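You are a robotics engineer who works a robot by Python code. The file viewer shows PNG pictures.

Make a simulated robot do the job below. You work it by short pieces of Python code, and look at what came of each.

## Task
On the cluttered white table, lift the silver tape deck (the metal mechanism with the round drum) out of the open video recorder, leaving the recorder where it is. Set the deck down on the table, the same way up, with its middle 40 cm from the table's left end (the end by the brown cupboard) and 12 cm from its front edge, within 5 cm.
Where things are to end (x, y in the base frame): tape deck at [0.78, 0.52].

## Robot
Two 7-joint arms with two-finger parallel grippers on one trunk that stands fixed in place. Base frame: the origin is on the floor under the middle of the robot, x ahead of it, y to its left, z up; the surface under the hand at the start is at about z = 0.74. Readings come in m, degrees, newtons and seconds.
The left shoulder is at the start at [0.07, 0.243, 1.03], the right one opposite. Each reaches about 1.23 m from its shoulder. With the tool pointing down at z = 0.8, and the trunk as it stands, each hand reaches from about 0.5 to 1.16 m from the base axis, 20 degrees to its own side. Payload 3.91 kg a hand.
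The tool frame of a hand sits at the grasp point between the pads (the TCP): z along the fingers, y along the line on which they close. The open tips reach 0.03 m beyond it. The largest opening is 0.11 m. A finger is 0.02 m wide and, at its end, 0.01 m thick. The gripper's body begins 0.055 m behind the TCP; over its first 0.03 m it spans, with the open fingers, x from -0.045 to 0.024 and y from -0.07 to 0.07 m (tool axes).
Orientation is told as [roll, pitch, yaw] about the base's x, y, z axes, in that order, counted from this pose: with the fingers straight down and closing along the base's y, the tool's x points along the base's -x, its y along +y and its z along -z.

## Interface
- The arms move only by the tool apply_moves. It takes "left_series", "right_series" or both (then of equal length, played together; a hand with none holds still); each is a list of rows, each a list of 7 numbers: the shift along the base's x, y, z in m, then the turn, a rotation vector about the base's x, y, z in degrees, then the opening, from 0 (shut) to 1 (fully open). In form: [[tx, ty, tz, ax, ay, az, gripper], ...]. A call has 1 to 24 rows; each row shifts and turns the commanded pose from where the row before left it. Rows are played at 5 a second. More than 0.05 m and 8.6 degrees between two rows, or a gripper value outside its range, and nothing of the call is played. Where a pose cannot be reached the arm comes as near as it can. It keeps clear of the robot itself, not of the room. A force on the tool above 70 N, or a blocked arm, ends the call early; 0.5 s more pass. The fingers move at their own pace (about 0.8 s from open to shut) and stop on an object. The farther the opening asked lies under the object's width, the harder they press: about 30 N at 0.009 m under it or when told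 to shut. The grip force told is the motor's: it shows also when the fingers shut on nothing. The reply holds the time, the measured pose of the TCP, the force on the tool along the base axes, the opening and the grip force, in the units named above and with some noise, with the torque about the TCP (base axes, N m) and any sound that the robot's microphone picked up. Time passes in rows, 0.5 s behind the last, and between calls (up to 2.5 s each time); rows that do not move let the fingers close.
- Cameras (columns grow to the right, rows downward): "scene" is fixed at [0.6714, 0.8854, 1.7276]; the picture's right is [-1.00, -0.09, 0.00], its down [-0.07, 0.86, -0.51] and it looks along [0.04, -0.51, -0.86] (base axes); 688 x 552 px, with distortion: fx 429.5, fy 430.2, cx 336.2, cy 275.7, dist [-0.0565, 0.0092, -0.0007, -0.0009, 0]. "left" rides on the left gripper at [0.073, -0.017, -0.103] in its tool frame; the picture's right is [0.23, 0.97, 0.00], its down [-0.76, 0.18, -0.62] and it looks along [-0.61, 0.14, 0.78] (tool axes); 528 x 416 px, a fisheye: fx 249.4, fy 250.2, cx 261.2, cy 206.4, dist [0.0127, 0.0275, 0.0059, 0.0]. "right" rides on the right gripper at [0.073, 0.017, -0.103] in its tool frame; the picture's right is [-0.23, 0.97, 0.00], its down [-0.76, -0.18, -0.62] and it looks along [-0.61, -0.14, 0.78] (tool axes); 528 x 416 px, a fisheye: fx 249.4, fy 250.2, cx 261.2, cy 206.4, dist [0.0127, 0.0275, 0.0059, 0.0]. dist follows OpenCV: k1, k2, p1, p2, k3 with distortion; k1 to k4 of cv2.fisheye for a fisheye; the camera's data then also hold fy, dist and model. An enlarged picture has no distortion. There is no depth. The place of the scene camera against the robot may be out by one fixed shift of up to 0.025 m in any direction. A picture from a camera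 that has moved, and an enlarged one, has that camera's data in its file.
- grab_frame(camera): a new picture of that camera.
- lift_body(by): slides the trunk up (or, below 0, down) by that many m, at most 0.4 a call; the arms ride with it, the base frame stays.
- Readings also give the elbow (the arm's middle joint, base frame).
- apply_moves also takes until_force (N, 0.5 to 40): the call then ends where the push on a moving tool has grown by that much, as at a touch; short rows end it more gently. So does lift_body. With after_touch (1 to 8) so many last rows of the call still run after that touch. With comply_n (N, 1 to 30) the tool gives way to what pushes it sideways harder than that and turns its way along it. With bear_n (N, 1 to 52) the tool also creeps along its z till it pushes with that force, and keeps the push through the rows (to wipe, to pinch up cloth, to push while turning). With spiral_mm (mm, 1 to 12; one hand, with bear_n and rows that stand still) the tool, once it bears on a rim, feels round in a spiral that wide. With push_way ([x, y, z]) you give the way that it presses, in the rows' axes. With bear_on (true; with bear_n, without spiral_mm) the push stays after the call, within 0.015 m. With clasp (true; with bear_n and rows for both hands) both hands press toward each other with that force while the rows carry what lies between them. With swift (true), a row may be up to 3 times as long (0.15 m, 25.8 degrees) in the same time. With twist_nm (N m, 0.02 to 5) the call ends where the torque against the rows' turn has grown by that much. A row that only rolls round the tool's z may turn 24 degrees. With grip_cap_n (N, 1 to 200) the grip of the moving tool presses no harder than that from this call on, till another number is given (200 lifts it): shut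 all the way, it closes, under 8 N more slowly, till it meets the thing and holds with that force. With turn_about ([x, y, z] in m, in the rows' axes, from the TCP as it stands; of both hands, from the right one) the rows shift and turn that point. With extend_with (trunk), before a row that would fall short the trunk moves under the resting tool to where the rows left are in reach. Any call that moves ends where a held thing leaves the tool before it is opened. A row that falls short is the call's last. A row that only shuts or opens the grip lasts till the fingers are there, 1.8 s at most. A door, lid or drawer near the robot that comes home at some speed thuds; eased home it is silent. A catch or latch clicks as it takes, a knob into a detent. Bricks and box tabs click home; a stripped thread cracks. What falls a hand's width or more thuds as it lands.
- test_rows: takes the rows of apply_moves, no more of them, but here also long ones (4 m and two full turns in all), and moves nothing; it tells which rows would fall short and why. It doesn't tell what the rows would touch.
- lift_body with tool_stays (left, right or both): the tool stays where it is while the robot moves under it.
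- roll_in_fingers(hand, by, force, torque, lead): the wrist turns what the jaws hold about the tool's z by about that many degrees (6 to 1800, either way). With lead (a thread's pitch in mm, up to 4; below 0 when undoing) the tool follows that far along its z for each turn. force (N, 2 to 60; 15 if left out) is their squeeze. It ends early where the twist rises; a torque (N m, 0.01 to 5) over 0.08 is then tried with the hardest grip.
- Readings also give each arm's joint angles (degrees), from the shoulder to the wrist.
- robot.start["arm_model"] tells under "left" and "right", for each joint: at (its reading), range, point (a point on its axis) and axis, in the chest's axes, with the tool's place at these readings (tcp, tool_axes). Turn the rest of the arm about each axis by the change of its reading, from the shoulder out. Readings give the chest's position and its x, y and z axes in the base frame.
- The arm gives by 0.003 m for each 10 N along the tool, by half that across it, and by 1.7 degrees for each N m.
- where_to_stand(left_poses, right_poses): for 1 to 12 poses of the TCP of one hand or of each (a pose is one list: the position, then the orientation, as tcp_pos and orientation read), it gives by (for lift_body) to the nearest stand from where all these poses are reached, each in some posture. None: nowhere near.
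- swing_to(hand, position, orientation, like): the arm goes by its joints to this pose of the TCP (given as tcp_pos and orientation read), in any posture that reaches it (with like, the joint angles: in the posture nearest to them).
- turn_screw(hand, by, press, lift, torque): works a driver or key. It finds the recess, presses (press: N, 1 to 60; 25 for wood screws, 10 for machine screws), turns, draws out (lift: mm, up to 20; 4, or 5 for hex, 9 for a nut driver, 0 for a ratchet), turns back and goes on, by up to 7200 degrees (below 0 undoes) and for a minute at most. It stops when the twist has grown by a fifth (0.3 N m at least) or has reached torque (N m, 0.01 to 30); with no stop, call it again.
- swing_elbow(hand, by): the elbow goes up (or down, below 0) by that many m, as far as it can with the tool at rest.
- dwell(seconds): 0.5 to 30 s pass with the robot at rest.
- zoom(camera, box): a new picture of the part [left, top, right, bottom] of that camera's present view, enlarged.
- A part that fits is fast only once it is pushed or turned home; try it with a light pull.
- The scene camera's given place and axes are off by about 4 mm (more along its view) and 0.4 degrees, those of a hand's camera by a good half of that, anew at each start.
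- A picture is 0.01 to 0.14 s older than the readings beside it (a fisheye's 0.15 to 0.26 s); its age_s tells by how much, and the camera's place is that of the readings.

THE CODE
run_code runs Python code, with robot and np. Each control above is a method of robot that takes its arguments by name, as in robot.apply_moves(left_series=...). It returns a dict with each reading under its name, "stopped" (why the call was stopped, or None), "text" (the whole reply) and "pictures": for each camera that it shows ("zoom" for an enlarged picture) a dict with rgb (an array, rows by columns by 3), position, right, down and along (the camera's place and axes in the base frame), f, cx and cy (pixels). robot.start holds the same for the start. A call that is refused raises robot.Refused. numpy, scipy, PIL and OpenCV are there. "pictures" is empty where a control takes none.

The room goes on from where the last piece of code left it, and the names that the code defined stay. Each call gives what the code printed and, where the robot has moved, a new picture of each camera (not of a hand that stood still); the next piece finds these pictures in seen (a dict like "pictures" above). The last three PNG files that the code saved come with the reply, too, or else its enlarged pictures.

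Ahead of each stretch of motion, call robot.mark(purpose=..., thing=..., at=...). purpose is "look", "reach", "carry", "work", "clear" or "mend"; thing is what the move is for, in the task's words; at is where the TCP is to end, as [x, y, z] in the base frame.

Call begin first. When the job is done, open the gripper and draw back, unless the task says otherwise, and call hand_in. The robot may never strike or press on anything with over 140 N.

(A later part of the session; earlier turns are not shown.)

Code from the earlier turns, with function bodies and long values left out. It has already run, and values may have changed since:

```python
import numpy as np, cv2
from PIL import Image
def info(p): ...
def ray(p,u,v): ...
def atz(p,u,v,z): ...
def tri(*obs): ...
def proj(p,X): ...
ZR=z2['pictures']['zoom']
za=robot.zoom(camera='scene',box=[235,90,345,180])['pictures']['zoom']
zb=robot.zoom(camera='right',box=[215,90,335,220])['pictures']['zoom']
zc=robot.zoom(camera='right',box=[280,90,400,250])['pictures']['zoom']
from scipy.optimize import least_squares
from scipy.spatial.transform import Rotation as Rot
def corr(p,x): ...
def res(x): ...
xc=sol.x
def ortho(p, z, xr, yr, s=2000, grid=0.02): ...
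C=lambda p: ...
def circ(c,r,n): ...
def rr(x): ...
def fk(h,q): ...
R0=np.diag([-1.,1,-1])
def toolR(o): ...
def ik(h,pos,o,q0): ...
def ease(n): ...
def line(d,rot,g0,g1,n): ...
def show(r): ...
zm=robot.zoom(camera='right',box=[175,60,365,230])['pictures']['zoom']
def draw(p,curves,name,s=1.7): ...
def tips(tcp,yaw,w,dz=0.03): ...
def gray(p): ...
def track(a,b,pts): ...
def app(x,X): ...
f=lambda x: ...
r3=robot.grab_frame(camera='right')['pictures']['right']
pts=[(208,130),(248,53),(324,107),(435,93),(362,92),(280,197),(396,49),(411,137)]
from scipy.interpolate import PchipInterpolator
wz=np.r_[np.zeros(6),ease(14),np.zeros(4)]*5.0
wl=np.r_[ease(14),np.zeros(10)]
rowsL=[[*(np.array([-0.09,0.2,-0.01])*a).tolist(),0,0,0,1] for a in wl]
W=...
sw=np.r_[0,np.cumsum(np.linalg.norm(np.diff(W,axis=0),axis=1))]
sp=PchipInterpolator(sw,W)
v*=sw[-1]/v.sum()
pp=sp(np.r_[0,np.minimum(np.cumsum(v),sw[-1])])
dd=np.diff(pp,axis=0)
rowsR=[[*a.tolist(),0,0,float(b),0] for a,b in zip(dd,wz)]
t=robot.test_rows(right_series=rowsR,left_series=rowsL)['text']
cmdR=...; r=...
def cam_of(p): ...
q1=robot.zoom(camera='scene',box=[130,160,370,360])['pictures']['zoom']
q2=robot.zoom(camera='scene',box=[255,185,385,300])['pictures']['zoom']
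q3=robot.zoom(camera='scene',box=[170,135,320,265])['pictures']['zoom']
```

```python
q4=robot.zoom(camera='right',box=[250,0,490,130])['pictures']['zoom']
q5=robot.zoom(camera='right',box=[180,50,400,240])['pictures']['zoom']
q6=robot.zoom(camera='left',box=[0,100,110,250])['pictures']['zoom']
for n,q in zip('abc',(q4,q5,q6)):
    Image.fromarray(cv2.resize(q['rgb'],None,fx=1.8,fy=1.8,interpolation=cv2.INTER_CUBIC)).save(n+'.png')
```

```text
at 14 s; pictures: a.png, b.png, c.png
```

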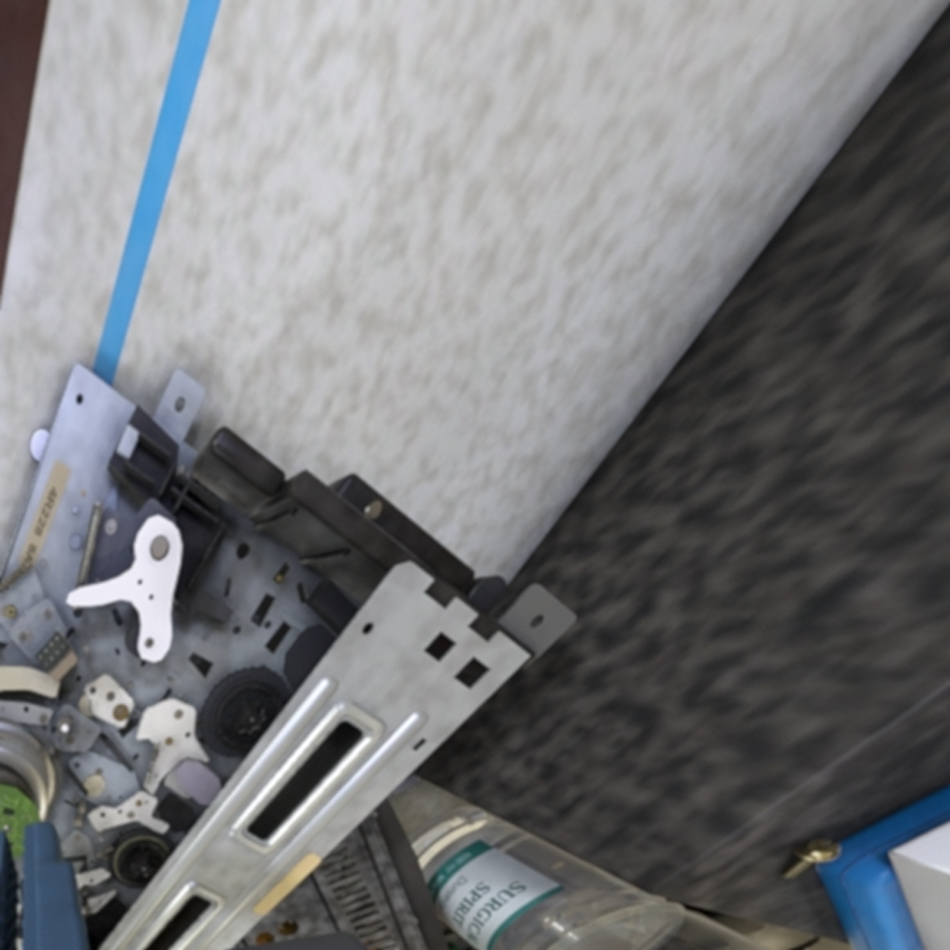

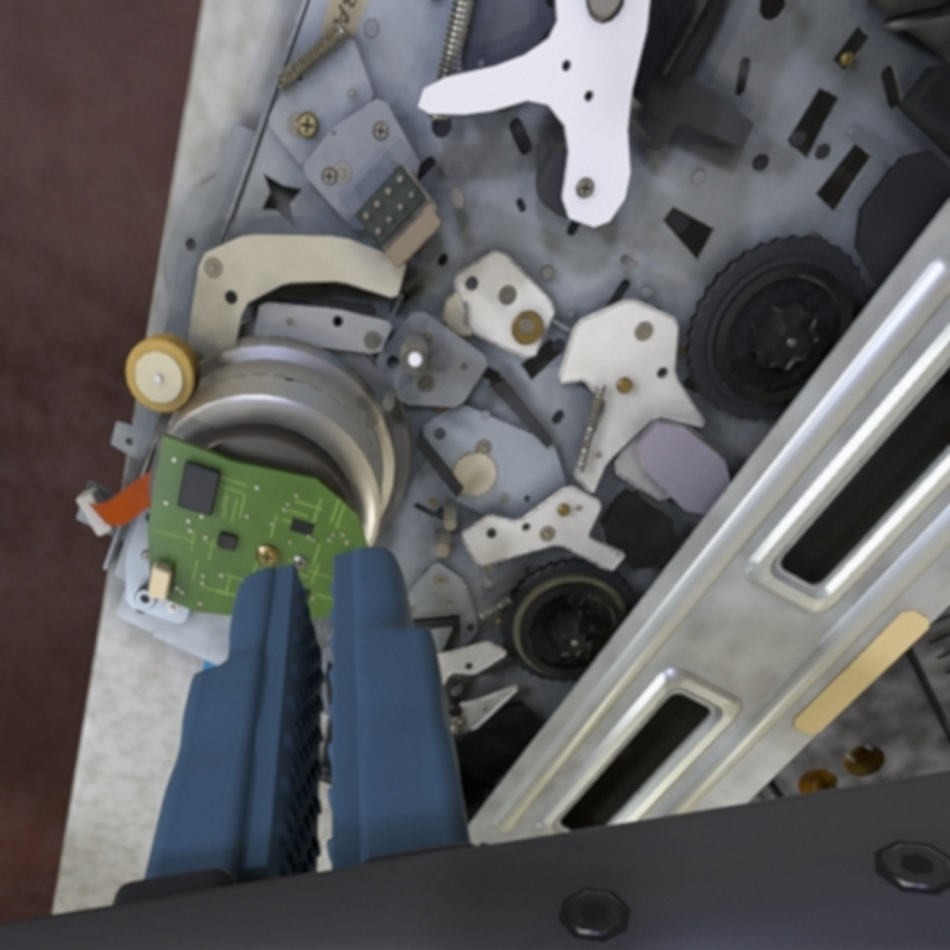

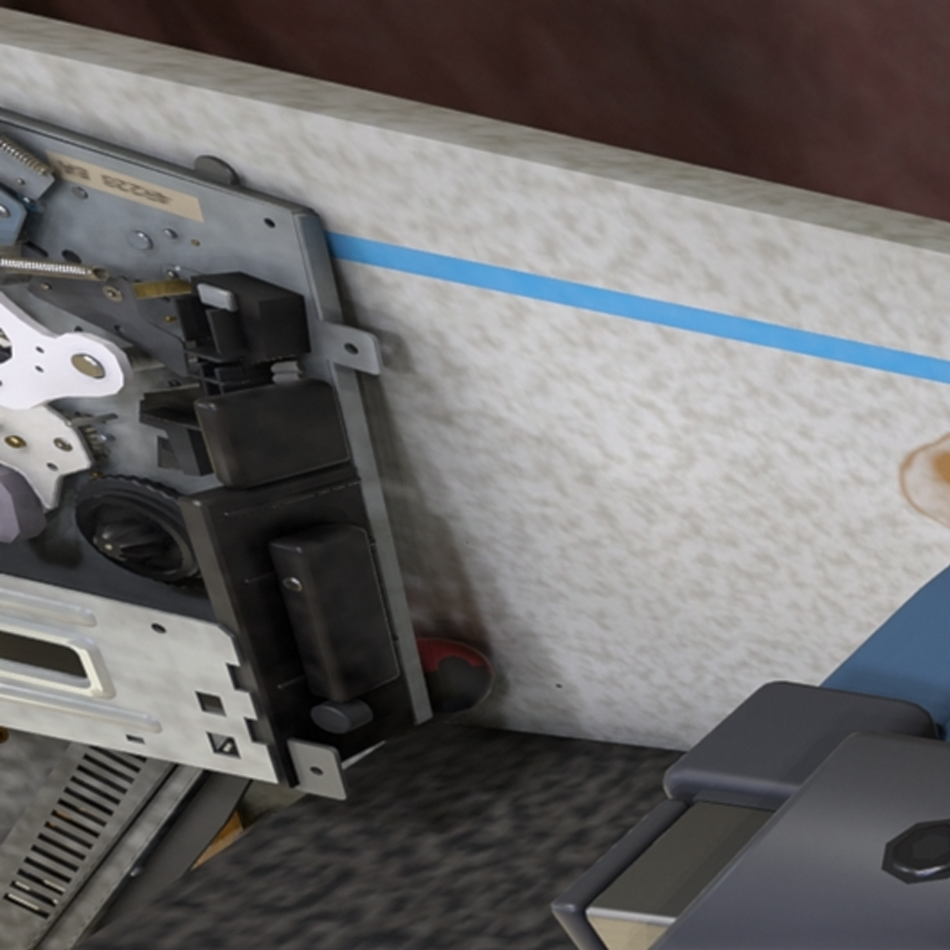

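```python
q7=robot.zoom(camera='scene',box=[270,248,355,300])['pictures']['zoom']
q8=robot.zoom(camera='scene',box=[305,185,375,240])['pictures']['zoom']
for n,q in zip('abc',(q7,q8,za)):
    Image.fromarray(cv2.resize(q['rgb'],None,fx=1.5,fy=1.5,interpolation=cv2.INTER_CUBIC)).save(n+'.png')
```

```text
at 14 s; pictures: a.png, b.png, c.png
```

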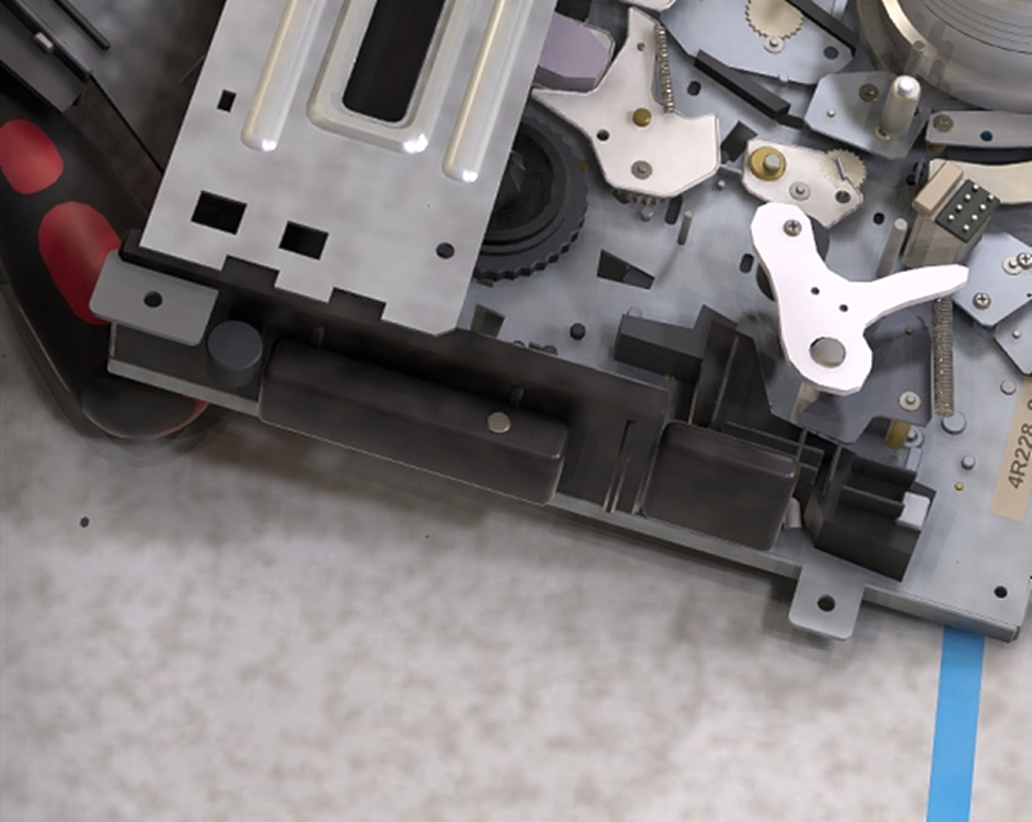

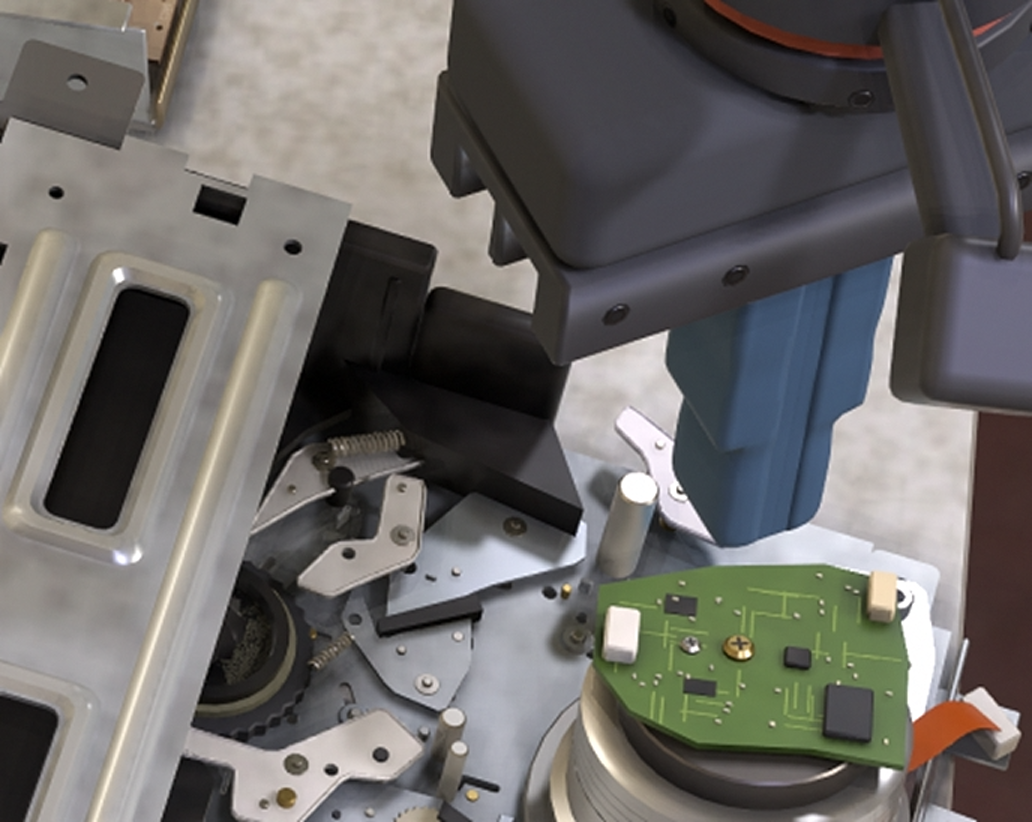

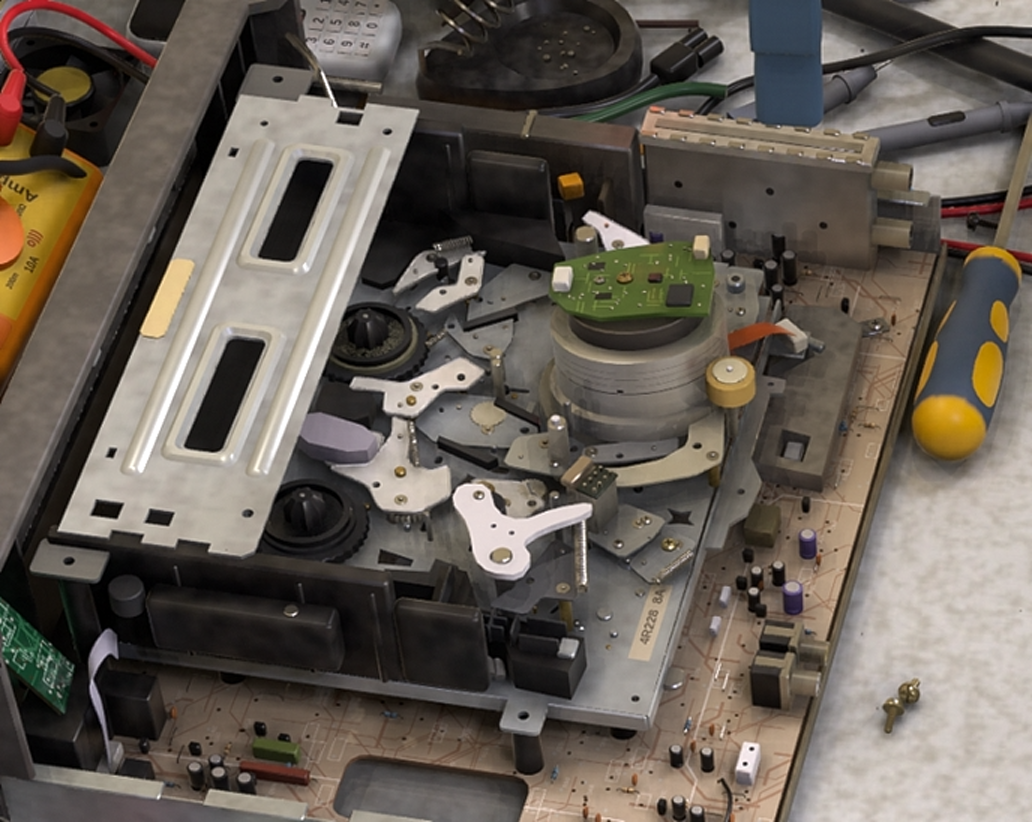

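```python
def U(p,s,u,v): return (p,(u+.5)/s-.5,(v+.5)/s-.5)
A=lambda u,v:(0,)+U(za,1.5,u,v)
B=lambda p,u,v,s=1:(0,)+U(p,s,u,v)
N=lambda p,u,v:(1,)+U(p,1.5 if cam_of(p)=='scene' else 1.8,u,v)
OB={
'roller':[A(730,370),B(zb,296,168),B(zm,220,308,1.7),N(q2,852,412),N(q5,158,379)],
'boardscrew':[A(625,278),B(zb,233,327),B(zm,417,550,1.7),N(q8,738,647),N(q5,266,554)],
'star':[A(679,517),B(zb,433,146),N(q2,789,541),N(q5,281,197)],
'holeFL':[A(635,699),N(q7,1000,592),N(q4,79,399),N(q6,269,223)],
'tabL':[A(523,716),B(zc,415,179),N(q7,826,603),N(q4,179,404),N(q6,350,348)],
'rtabL':[A(67,560),N(q7,152,299),N(q4,537,620),N(q6,316,770)],
'bhL':[A(247,513),B(zc,349,424),N(q7,444,250),N(q4,368,628),N(q6,159,628)],
'lscrew':[A(478,495),N(q7,792,228),N(q5,585,188)],
'lpivot':[A(501,555),N(q7,827,352),N(q4,159,546),N(q6,88,365)],
'button':[A(291,610),N(q7,498,422),N(q4,373,509),N(q6,291,583)],
'bhR':[A(387,131),B(ZR,139,411),N(q8,292,247)],
'bFR':[A(419,109),B(ZR,127,406),N(q8,350,205)],
'guide':[B(zb,407,316),B(zm,614,218,1.7),N(q7,905,85),N(q5,414,358)],
'postR':[B(zb,120,380),B(zm,461,712,1.7),A(585,232),N(q8,638,488)],
}
EX={'rtabR':[A(277,79),N(q8,77,82)],
'Lw_front_out':[N(q7,667,402),N(q6,200,503),N(q4,303,473),A(388,580)],
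'Lw_front_in':[N(q7,668,390),N(q6,181,497),N(q4,288,483)],
'Ls_front_out':[N(q7,795,470),N(q6,213,402),N(q4,225,430),A(487,620)],
'Ls_front_in':[N(q7,795,457),N(q6,195,402),N(q4,210,445)],
'Ls_rear_out':[N(q7,668,435),N(q6,228,485),N(q4,283,473)],
'Lblock_front_out':[N(q7,563,452),N(q6,300,545),N(q4,352,475)],
'Lblock_rear_out':[N(q7,272,372),N(q6,335,695),N(q4,474,572)],
'plateRL':[N(q7,110,360),N(q6,417,718)],
'plateFL':[N(q7,1016,628),N(q6,300,212),N(q4,76,365)],
'Rw_front':[A(462,132),N(q8,436,247)],
'Rs_rear':[A(473,153),N(q8,436,290)],
'Rwedge':[B(zm,497,680,1.7),N(q8,582,513),A(560,255)],
'bFL':[A(252,553),N(q7,459,331),N(q4,407,561),N(q6,218,623)],
'bRL':[A(58,530),N(q7,140,246),N(q4,531,655),N(q6,277,782)],
}
piv2=np.array([0.96,-0.17,0.774])
def toNow(x,X): return Rot.from_rotvec(x[3:6]).apply(np.array(X)-piv2)+x[:3]
def rays(o,x):
    out=[]
    for w,p,u,v in o:
        q=corr(p,xc)
        if w==1 and cam_of(p)=='right': q=dict(p);q['position']=p['position']+x[6:9]
        if w==1 and cam_of(p)=='left': q=dict(q);q['position']=q['position']+x[9:12]
        if p is zm: q=p
        oo,d=ray(q,u,v)
        if w==1:
            Ri=Rot.from_rotvec(x[3:6]).inv();oo=Ri.apply(oo-x[:3])+piv2;d=Ri.apply(d)
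        out.append((oo,d))
    return out
def tri2(rs):
    A_=sum(np.eye(3)-np.outer(d,d) for o,d in rs);b=sum((np.eye(3)-np.outer(d,d))@o for o,d in rs);X=np.linalg.solve(A_,b)
    return X,np.array([(np.eye(3)-np.outer(d,d))@(X-o) for o,d in rs])
f=lambda x:np.r_[np.concatenate([tri2(rays(o,x))[1].ravel() for o in OB.values()])*1000,x[6:]/0.0015]
s=least_squares(f,np.r_[0.77,0.23,0.78,0,-0.15,-0.1,np.zeros(6)],loss='soft_l1');xd=s.x
print(xd[:3],np.degrees(xd[3:6]),xd[6:],s.cost)
Rz=Rot.from_euler('z',-4.3,degrees=True)
D={}
for k,o in {**OB,**EX}.items():
    X,e=tri2(rays(o,xd));D[k]=Rz.inv().apply(X-piv2);print('%-16s'%k,'deck',D[k],'now',toNow(xd,X),np.round(np.linalg.norm(e,axis=1).max()*1000,1))
```

```text
[0.7696 0.2223 0.7646] [-0.7315 -9.0621 -3.156 ] [ 0.0035 -0.0002  0.0008  0.0007  0.0029 -0.0024] 8.125808480006857
roller           deck [-0.102  -0.0196  0.0281] now [0.6628 0.2165 0.7762] 0.9
boardscrew       deck [-0.0602 -0.0441  0.0416] now [0.6985 0.187  0.796 ] 0.7
star             deck [-0.0918  0.0257  0.0003] now [0.683  0.2596 0.7505] 0.5
holeFL           deck [-0.0948  0.1141  0.0001] now [0.6916 0.3476 0.7501] 0.3
tabL             deck [-0.0592  0.1285  0.0005] now [0.7282 0.3574 0.7563] 0.3
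rtabL            deck [0.0924 0.1265 0.0438] now [0.8696 0.3366 0.823 ] 0.3
bhL              deck [0.0382 0.0979 0.047 ] now [0.8124 0.3153 0.8174] 0.6
lscrew           deck [-0.0304  0.0591  0.0305] now [0.7428 0.2854 0.7901] 0.1
lpivot           deck [-0.0449  0.0868  0.031 ] now [0.732  0.3146 0.7885] 0.5
button           deck [0.0173 0.1265 0.0339] now [0.7976 0.3461 0.8013] 0.4
bhR              deck [ 0.0402 -0.1046  0.0437] now [0.7885 0.1142 0.8137] 1.3
bFR              deck [ 0.0311 -0.1154  0.0456] now [0.778  0.1047 0.8142] 0.3
guide            deck [-0.0463  0.0124  0.0255] now [0.7219 0.241  0.7826] 0.4
postR            deck [-0.0352 -0.0872  0.0235] now [0.7202 0.1408 0.782 ] 0.7
rtabR            deck [ 0.0882 -0.1303  0.04  ] now [0.8328 0.0825 0.8176] 0.4
Lw_front_out     deck [-0.015   0.1191  0.0454] now [0.7632 0.3431 0.8075] 1.2
Lw_front_in      deck [-0.0158  0.1155  0.0452] now [0.762  0.3397 0.8072] 1.7
Ls_front_out     deck [-0.0451  0.1193  0.0335] now [0.7356 0.3469 0.791 ] 2.7
Ls_front_in      deck [-0.0444  0.1154  0.0338] now [0.7358 0.343  0.7914] 1.0
Ls_rear_out      deck [-0.0178  0.1197  0.0359] now [0.7621 0.3439 0.7977] 0.9
Lblock_front_out deck [0.0031 0.1296 0.0325] now [0.7843 0.3509 0.7977] 1.1
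Lblock_rear_out  deck [0.0647 0.1293 0.0338] now [0.8444 0.3428 0.8086] 1.0
plateRL          deck [ 0.1016  0.1178 -0.0011] now [0.8845 0.326  0.78  ] 0.5
plateFL          deck [-0.1003  0.1211 -0.002 ] now [0.6874 0.3552 0.7473] 0.6
Rw_front         deck [ 0.0147 -0.1162  0.0385] now [0.763  0.1059 0.8045] 1.4
Rs_rear          deck [ 0.0118 -0.1137  0.0308] now [0.7616 0.1086 0.7965] 0.1
Rwedge           deck [-0.027  -0.0825  0.0157] now [0.73   0.1442 0.7755] 1.9
bFL              deck [0.0309 0.1167 0.0483] now [0.8074 0.3349 0.8176] 2.0
bRL              deck [0.0978 0.1174 0.048 ] now [0.873  0.327  0.8279] 0.6
at 14 s; pictures: none, as the robot has not moved
```

```python
Rd=Rot.from_rotvec(xd[3:6])*Rot.from_euler('z',-4.3,degrees=True)   # frame of D
Rh=Rot.from_rotvec(xd[3:6])*Rot.from_euler('z',-5.0,degrees=True)   # hands' turn from pointing down
od=xd[:3].copy()
d2w=lambda p:Rd.apply(np.array(p,float))+od
gL=d2w([0.015,0.122,0.045]);gR=d2w([0.014,-0.119,0.047]);up=Rd.apply([0,0,1])
print(gL,gR,up,Rh.as_euler('xyz',degrees=True))
cL=np.array(r['left_tcp_pos']);cR=np.array(r['right_tcp_pos'])
oL=Rot.from_euler('xyz',r['left_orientation'],degrees=True);oR=Rot.from_euler('xyz',r['right_orientation'],degrees=True)
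rvL=(Rh*oL.inv()).as_rotvec(degrees=True);rvR=(Rh*oR.inv()).as_rotvec(degrees=True)
pL=gL+0.055*up;pR=gR+0.055*up
rv=Rh.inv().as_rotvec(degrees=True)
oT=np.array([0.777,0.517,0.751])
fin=lambda g,o:Rh.inv().apply(g-od)+o
mL,mR=fin(gL,np.r_[od[:2],0.812]),fin(gR,np.r_[od[:2],0.812]);fL,fR=fin(gL,oT),fin(gR,oT);print(fL,fR)
row=lambda d,rv_,g:[*np.array(d,float).tolist(),*np.array(rv_,float).tolist(),g]
Z=[0,0,0]
TL=[row(pL-cL,rvL,.4),row(gL-pL,Z,.4),row(mL-gL,rv,.4),row(fL+[0,0,.05]-mL,Z,.4),row([0,0,-.055],Z,.4),row([0,0,.1],Z,.4)]
TR=[row(pR-cR,rvR,.4),row(gR-pR,Z,.4),row(mR-gR,rv,.4),row(fR+[0,0,.05]-mR,Z,.4),row([0,0,-.055],Z,.4),row([0,0,.1],Z,.4)]
print(robot.test_rows(left_series=TL,right_series=TR)['text'])
```

```text
[0.793  0.3421 0.8119] [0.7605 0.1033 0.8128] [-0.1571  0.0171  0.9874] [ 0.3146 -9.085  -8.1876]
[0.7905 0.6392 0.796 ] [0.7925 0.3982 0.798 ]
every row is in reach
at 14 s; pictures: scene
```

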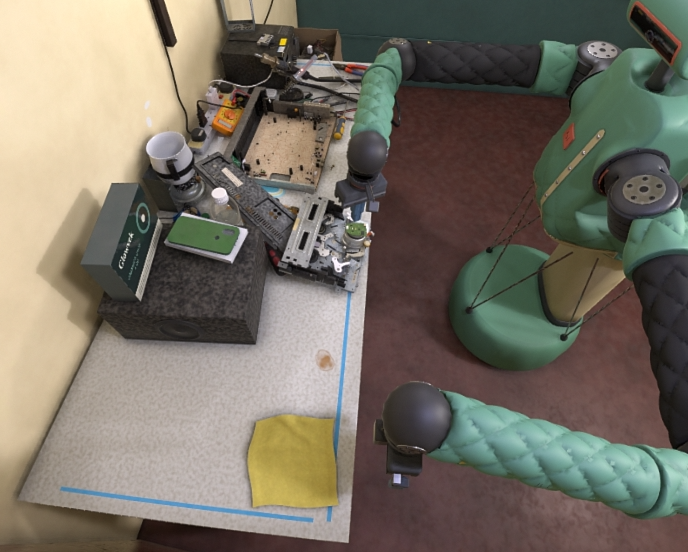

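```python
robot.mark(purpose='mend',thing='tape deck',at=np.round(gR,3).tolist())
n=14
r=robot.apply_moves(left_series=line(pL-cL,rvL,1,0.4,n),right_series=line(pR-cR,rvR,0,0.4,n));show(r)
if r['stopped'] is None: cL,cR=pL.copy(),pR.copy()
```

```text
clock: 18.6
left_tcp_pos: [0.787, 0.3439, 0.8636]
left_orientation: [0.1, -8.8, -7.9]
left_contact_force: [0.0, 0.9, -0.5]
left_ft_torque: [0.0, 0.01, 0.02]
left_gripper_width: 0.0444
left_gripper_force: 0.0
left_joint angles: [64.6, 53.4, -52.8, 106.0, 73.5, -102.1, 36.3]
left_elbow: [0.3945, 0.6583, 0.9018]
right_tcp_pos: [0.753, 0.1042, 0.8638]
right_orientation: [0.4, -8.8, -8.2]
right_contact_force: [0.3, -1.3, 0.2]
right_ft_torque: [0.01, -0.03, -0.02]
right_gripper_width: 0.043
right_gripper_force: 0.0
right_joint angles: [86.9, 18.4, -82.9, 99.1, 78.6, -95.6, 87.6]
right_elbow: [0.5939, -0.3746, 1.0063]
left joints allow a turn about the tool's z of: [210.0, -140.0]
right joints allow a turn about the tool's z of: [90.0, -260.0]
trunk travel left (down, up): [-0.475, 0.465]
chest position: [0.0105, 0.0036, 1.0303]
chest axes: [[0.9999, 0.0, -0.0103], [0.0, 1.0, -0.0029], [0.0103, 0.0029, 0.9999]]
at 19 s; pictures: scene, right, left
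```

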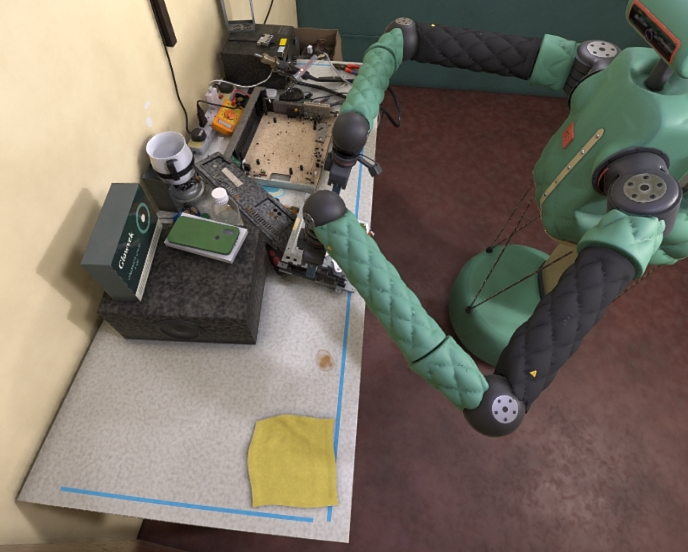

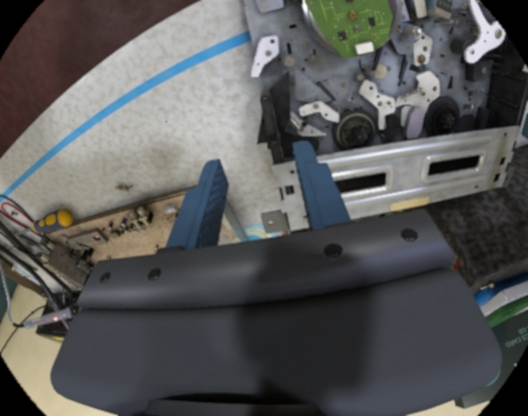

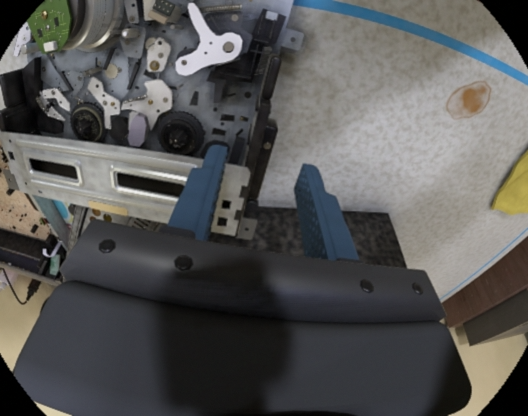

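```python
w1=robot.zoom(camera='right',box=[210,50,350,200])['pictures']['zoom']
w2=robot.zoom(camera='left',box=[190,40,340,210])['pictures']['zoom']
def tips2(tcp,w,dz=0.03):
    Rt=Rh.as_matrix()@R0
    return [np.array([tcp+Rt@np.array([a,s*(w/2+b),dz]) for a,b in((-.01,0),(.01,0),(.01,.01),(-.01,.01))]) for s in(1,-1)]
def rect(x0,x1,y0,y1,z): return d2w([[x0,y0,z],[x1,y0,z],[x1,y1,z],[x0,y1,z]])
def bright(p,g=0.55):
    q=dict(p);q['rgb']=(255*(p['rgb']/255.)**g).astype(np.uint8);return q
base=[(rect(0.031,0.098,-0.116,0.117,0.046),(255,0,0))]
draw(bright(w1),base+[(rect(0.015,0.03,-0.119,-0.115,0.04),(0,255,0))]+[(t,(255,255,0)) for t in tips2(gR,0.044)]+[(t,(0,255,255)) for t in tips2(np.array(r['right_tcp_pos']),0.044)],'a.png',1.8)
draw(bright(w2),base+[(rect(-0.015,0.03,0.115,0.119,0.045),(0,255,0))]+[(t,(255,255,0)) for t in tips2(gL,0.044)]+[(t,(0,255,255)) for t in tips2(np.array(r['left_tcp_pos']),0.044)],'b.png',1.8)
```

```text
at 19 s; pictures: a.png, b.png
```

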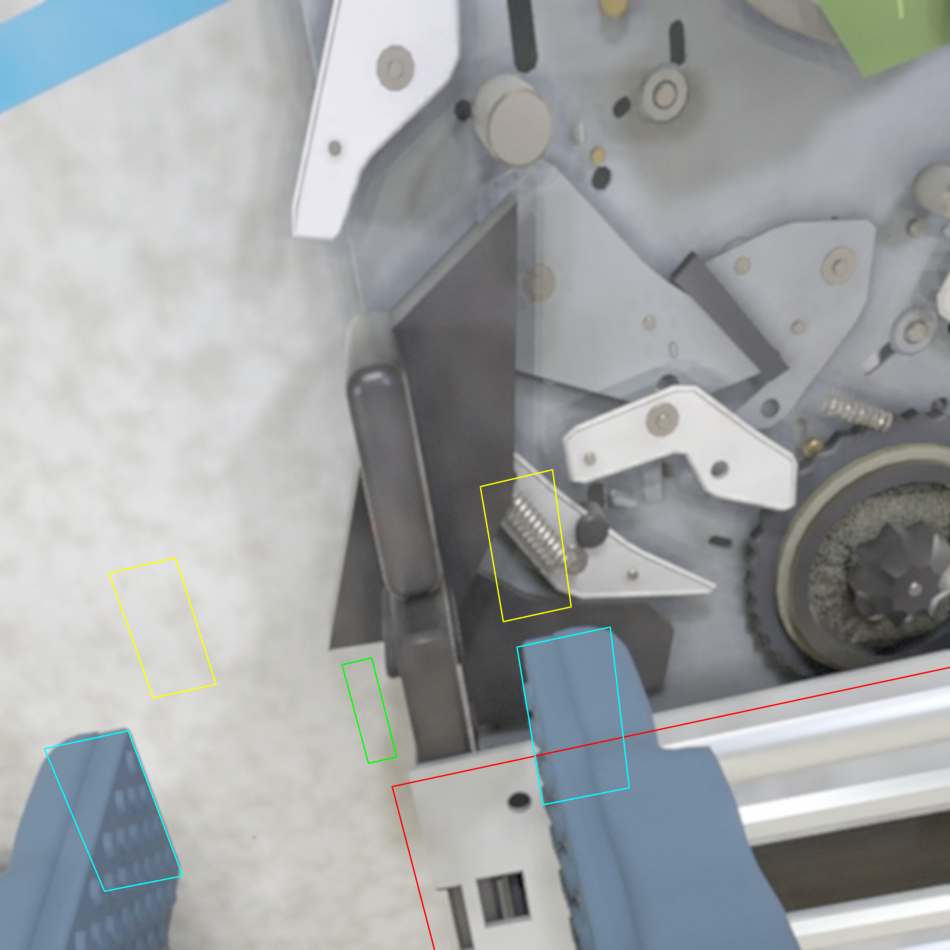

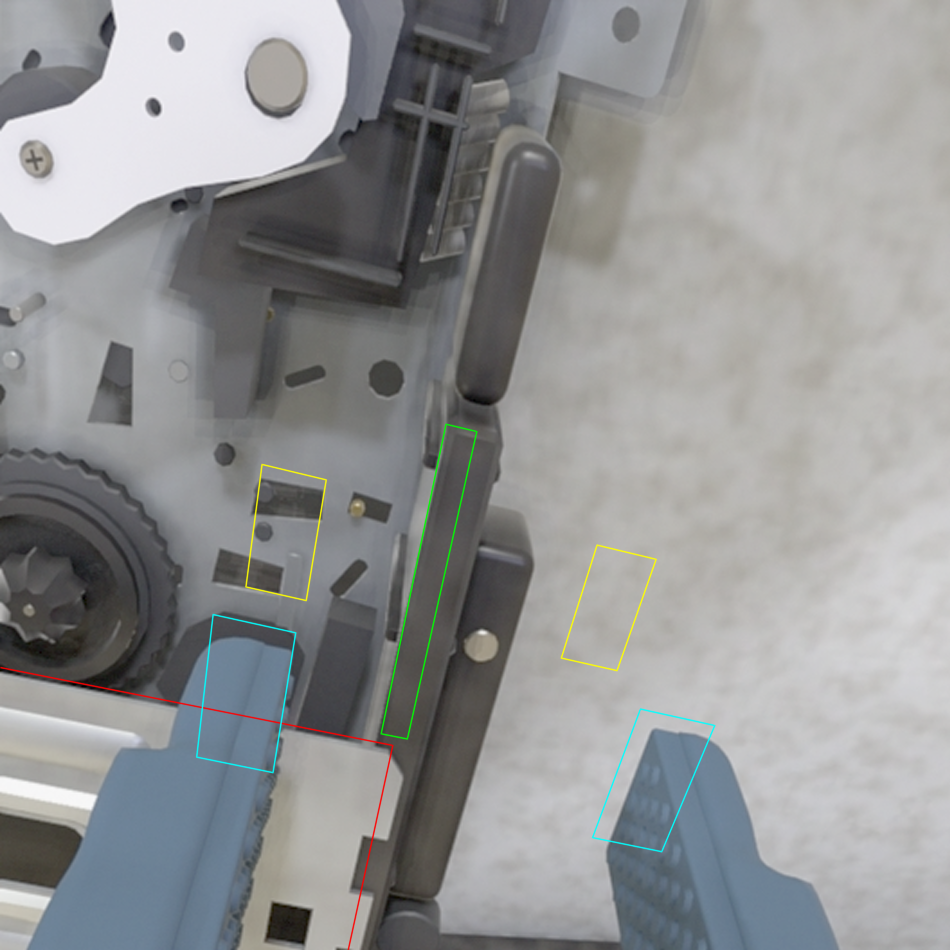

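```python
def dray(p,u,v,s,shift=np.zeros(3),c=False):
    q=corr(p,xc) if c else dict(p);q['position']=q['position']+shift
    o,d=ray(q,(u+.5)/s-.5,(v+.5)/s-.5);return Rd.inv().apply(o-od),Rd.inv().apply(d)
for k,(a,b) in {'bhR':((292,247),(518,801)),'bFR':((350,205),(407,770)),'postR':((638,488),(520,128)),'Rw_front_out':((436,247),(400,648)),'Rs_rear_out':((440,288),(390,597)),'spring':((367,441),(537,533)),'knob':((340,475),(593,525)),'wedge':((582,513),(517,205)),'leverhole':((348,553),(719,469))}.items():
    X,e=tri2([dray(q8,*a,1.5,c=True),dray(w1,*b,1.8)]);print(k,X,np.round(np.linalg.norm(e,axis=1)*1000,1))
def atdz(ry,z): o,d=ry;return o+d*(z-o[2])/d[2]
for uv,z in (((400,648),.043),((455,640),.043),((418,762),.043),((473,750),.043),((390,597),.033),((440,590),.033),((350,380),.033),((405,372),.033),((407,770),.046),((545,738),.046),((332,648),.012)):
    print(uv,atdz(dray(w1,*uv,1.8),z))
for uv,z in (((455,425),.045),((492,430),.045),((530,550),.033),((380,742),.047),((280,720),.047)):
    print(uv,atdz(dray(w2,*uv,1.8),z))
print(Rd.inv().apply(np.array(r['right_tcp_pos'])-od),Rd.inv().apply(np.array(r['left_tcp_pos'])-od))
```

```text
bhR [ 0.0384 -0.1004  0.0463] [1.2 1.2]
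bFR [ 0.0304 -0.1142  0.046 ] [1.3 1.3]
postR [-0.0359 -0.0855  0.0257] [0.6 0.6]
Rw_front_out [ 0.0129 -0.111   0.0456] [0.8 0.8]
Rs_rear_out [ 0.0105 -0.1115  0.034 ] [0.6 0.6]
spring [ 0.016  -0.0902  0.0101] [0.8 0.8]
knob [ 0.0184 -0.0821  0.0076] [1.6 1.6]
wedge [-0.0268 -0.0862  0.0128] [0.3 0.3]
leverhole [ 0.0132 -0.0637  0.0099] [0.9 0.9]
(400, 648) [ 0.0133 -0.1108  0.043 ]
(455, 640) [ 0.0139 -0.1038  0.043 ]
(418, 762) [ 0.0299 -0.112   0.043 ]
(473, 750) [ 0.0299 -0.1044  0.043 ]
(390, 597) [ 0.0104 -0.1113  0.033 ]
(440, 590) [ 0.011  -0.1046  0.033 ]
(350, 380) [-0.0171 -0.11    0.033 ]
(405, 372) [-0.0164 -0.1034  0.033 ]
(407, 770) [ 0.0291 -0.1135  0.046 ]
(545, 738) [ 0.0287 -0.0948  0.046 ]
(332, 648) [ 0.0245 -0.1232  0.012 ]
(455, 425) [-0.0151  0.1162  0.045 ]
(492, 430) [-0.0156  0.1209  0.045 ]
(530, 550) [0.0023 0.1314 0.033 ]
(380, 742) [0.0303 0.1151 0.047 ]
(280, 720) [0.03   0.1001 0.047 ]
[ 0.0146 -0.1189  0.0985] [0.017  0.1232 0.0971]
at 19 s; pictures: none, as the robot has not moved
```

```python
gL=d2w([0.013,0.1215,0.046]);gR=d2w([0.012,-0.1085,0.048])
def down(c,g,n=5):
    dv=g-c;ax=up*(dv@up);lat=dv-ax;w=ease(n);wl=np.array([.4,.4,.2]+[0]*(n-3))
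    return [row(ax*a+lat*b,Z,0.4) for a,b in zip(w,wl)]
r=robot.apply_moves(left_series=down(cL,gL),right_series=down(cR,gR),until_force=5)
print(r['stopped'],r['left_contact_force'],r['right_contact_force'])
print(Rd.inv().apply(np.array(r['right_tcp_pos'])-od),Rd.inv().apply(np.array(r['left_tcp_pos'])-od))
if r['stopped'] is None:
    cL,cR=gL.copy(),gR.copy()
    r=robot.apply_moves(left_series=[row(Z,Z,0)],right_series=[row(Z,Z,0)])
show(r)
print(Rd.inv().apply(np.array(r['right_tcp_pos'])-od),Rd.inv().apply(np.array(r['left_tcp_pos'])-od))
```

```text
None [-1.5, -1.2, 0.0] [-0.8, 0.7, -0.1]
[ 0.0132 -0.1098  0.0451] [0.0133 0.1242 0.0437]
clock: 22.4
left_tcp_pos: [0.7907, 0.3441, 0.811]
left_orientation: [0.2, -9.1, -8.3]
left_contact_force: [-2.1, 0.5, -0.2]
left_mean force: [-1.47, -0.43, 0.18]
left_ft_torque: [0.15, -0.05, -0.15]
left_gripper_width: 0.0179
left_gripper_force: 30.0
left_joint angles: [61.2, 53.6, -54.5, 105.5, 70.5, -97.7, 35.4]
left_elbow: [0.3839, 0.6586, 0.8831]
right_tcp_pos: [0.7616, 0.114, 0.8111]
right_orientation: [0.0, -8.9, -8.4]
right_contact_force: [-0.1, 0.6, 0.5]
right_mean force: [0.81, 2.04, -0.11]
right_ft_torque: [-0.2, 0.09, -0.13]
right_gripper_width: 0.0072
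right_gripper_force: 30.0
right_joint angles: [83.6, 17.3, -84.9, 97.2, 74.9, -93.2, 87.2]
right_elbow: [0.5937, -0.3678, 0.9768]
left joints allow a turn about the tool's z of: [210.0, -140.0]
right joints allow a turn about the tool's z of: [90.0, -260.0]
trunk travel left (down, up): [-0.475, 0.465]
chest position: [0.0118, 0.0036, 1.0301]
chest axes: [[0.9999, 0.0001, -0.0103], [-0.0001, 1.0, -0.0032], [0.0103, 0.0032, 0.9999]]
[ 0.0134 -0.1083  0.0453] [0.0123 0.1237 0.0446]
at 22 s; pictures: scene, right, left
```

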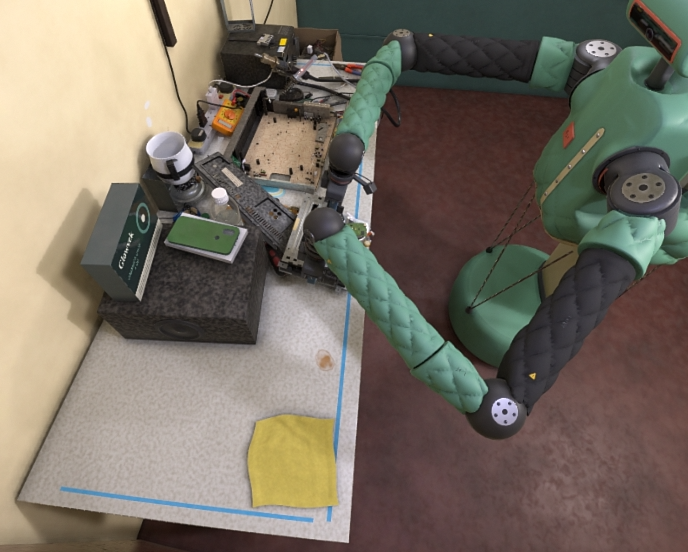

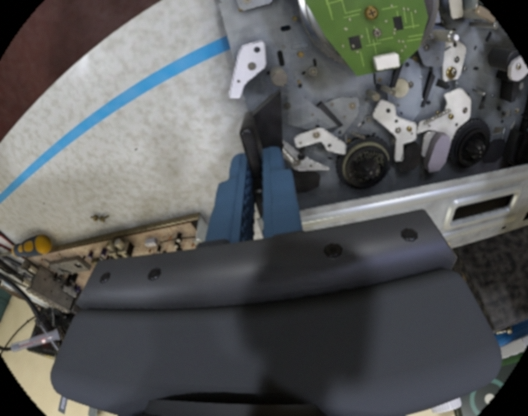

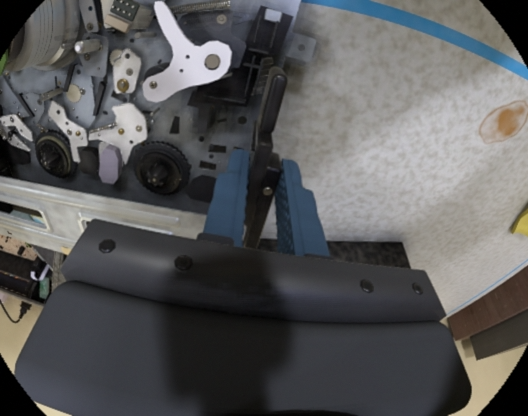

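```python
hL=Rh.inv().apply(gL-od);hR=Rh.inv().apply(gR-od)
pose=(od.copy(),Rh)
def both(poses,start,g=0):
    Lr,Rr=[],[];o0,R0_=start
    for o1,R1 in poses:
        rv_=(R1*R0_.inv()).as_rotvec(degrees=True)
        Lr.append(row(o1+R1.apply(hL)-o0-R0_.apply(hL),rv_,g));Rr.append(row(o1+R1.apply(hR)-o0-R0_.apply(hR),rv_,g));o0,R0_=o1,R1
    return Lr,Rr
def interp(a,b,ts):
    rv_=(b[1]*a[1].inv()).as_rotvec()
    return [(a[0]+(b[0]-a[0])*t,Rot.from_rotvec(rv_*t)*a[1]) for t in ts]
hold_r,hold_l=seen['right'],seen['left']
p1=(np.array([od[0]-0.001,od[1],0.812]),Rot.from_euler('z',-8.19,degrees=True))
Lr,Rr=both(interp(pose,p1,np.cumsum(ease(11))),pose)
robot.mark(purpose='mend',thing='tape deck',at=np.round(p1[0]+p1[1].apply(hR),3).tolist())
r=robot.apply_moves(left_series=Lr,right_series=Rr);show(r)
if r['stopped'] is None: pose=p1
g1=robot.grab_frame(camera='right')['pictures']['right'];g2=robot.grab_frame(camera='left')['pictures']['left']
ptsR=[(372,12),(386,62),(250,60),(366,163),(400,88),(470,205)];ptsL=[(213,61),(125,86),(160,165),(302,46),(153,85)]
print(track(hold_r,g1,ptsR)-np.array(ptsR));print(track(hold_l,g2,ptsL)-np.array(ptsL))
c1=robot.zoom(camera='scene',box=[130,160,370,360])['pictures']['zoom']
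```

```text
clock: 25.1
left_tcp_pos: [0.798, 0.3436, 0.8576]
left_orientation: [1.0, 0.1, -8.2]
left_contact_force: [-0.5, -2.5, -10.7]
left_ft_torque: [0.7, -0.18, 0.0]
left_gripper_width: 0.0183
left_gripper_force: 30.1
left_joint angles: [72.9, 52.5, -63.5, 100.5, 80.5, -104.5, 36.1]
left_elbow: [0.4134, 0.6504, 0.9384]
right_tcp_pos: [0.7672, 0.1134, 0.8581]
right_orientation: [1.1, 0.1, -8.5]
right_contact_force: [0.2, 2.1, 0.9]
right_ft_torque: [0.55, -0.1, 0.01]
right_gripper_width: 0.0076
right_gripper_force: 29.7
right_joint angles: [85.6, 16.8, -81.3, 93.1, 85.8, -96.3, 84.1]
right_elbow: [0.598, -0.3635, 0.9949]
left joints allow a turn about the tool's z of: [200.0, -140.0]
right joints allow a turn about the tool's z of: [90.0, -250.0]
trunk travel left (down, up): [-0.475, 0.465]
chest position: [0.0119, 0.0031, 1.0273]
chest axes: [[0.9999, -0.0001, -0.0114], [0.0001, 1.0, -0.0032], [0.0114, 0.0032, 0.9999]]
[[-11.2199   5.3393]
 [-10.3921   0.3789]
 [  2.4203   1.4054]
 [  8.9429  -9.1166]
 [ -6.3032  -0.6342]
 [ -2.6344  -7.3902]]
[[  0.353   -0.2599]
 [  3.8967  -0.7404]
 [  1.4442  -1.0086]
 [-10.8443  -1.2863]
 [  1.8394  -0.7605]]
at 25 s; pictures: scene, right, left, 079_zoom.png
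```

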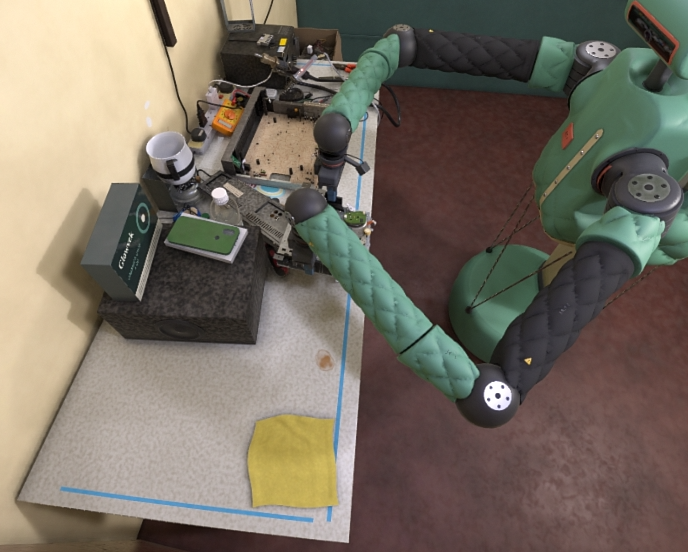

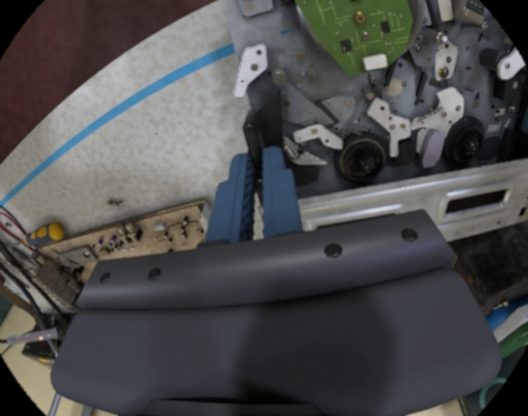

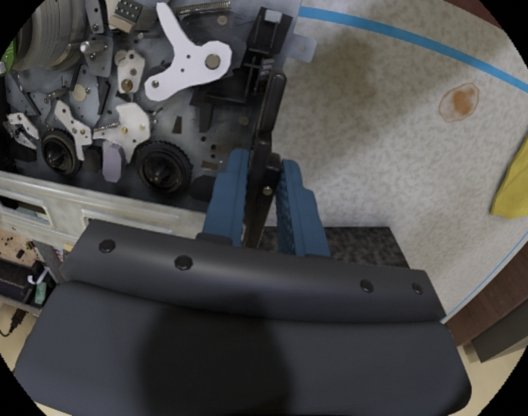

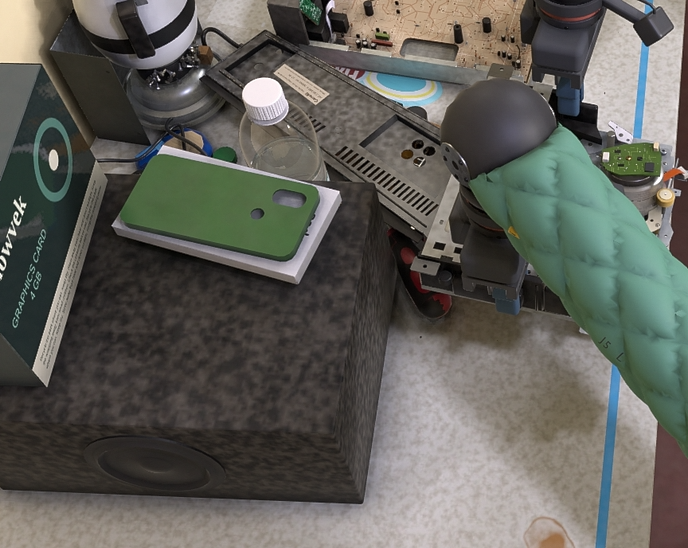

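```python
w3=robot.zoom(camera='right',box=[210,50,350,200])['pictures']['zoom']
w4=robot.zoom(camera='left',box=[190,40,340,210])['pictures']['zoom']
def up2(p,box,s=5):
    im=bright(p)['rgb'][box[1]:box[3],box[0]:box[2]];return cv2.resize(im,None,fx=s,fy=s,interpolation=cv2.INTER_CUBIC)
Image.fromarray(np.hstack([up2(hold_r,[200,40,340,240],4),up2(g1,[200,40,340,240],4)])).save('a.png')
Image.fromarray(np.hstack([up2(hold_l,[190,40,330,240],4),up2(g2,[190,40,330,240],4)])).save('b.png')
Image.fromarray(cv2.resize(bright(w3)['rgb'],None,fx=1.8,fy=1.8,interpolation=cv2.INTER_CUBIC)).save('c.png')
```

```text
at 25 s; pictures: a.png, b.png, c.png
```

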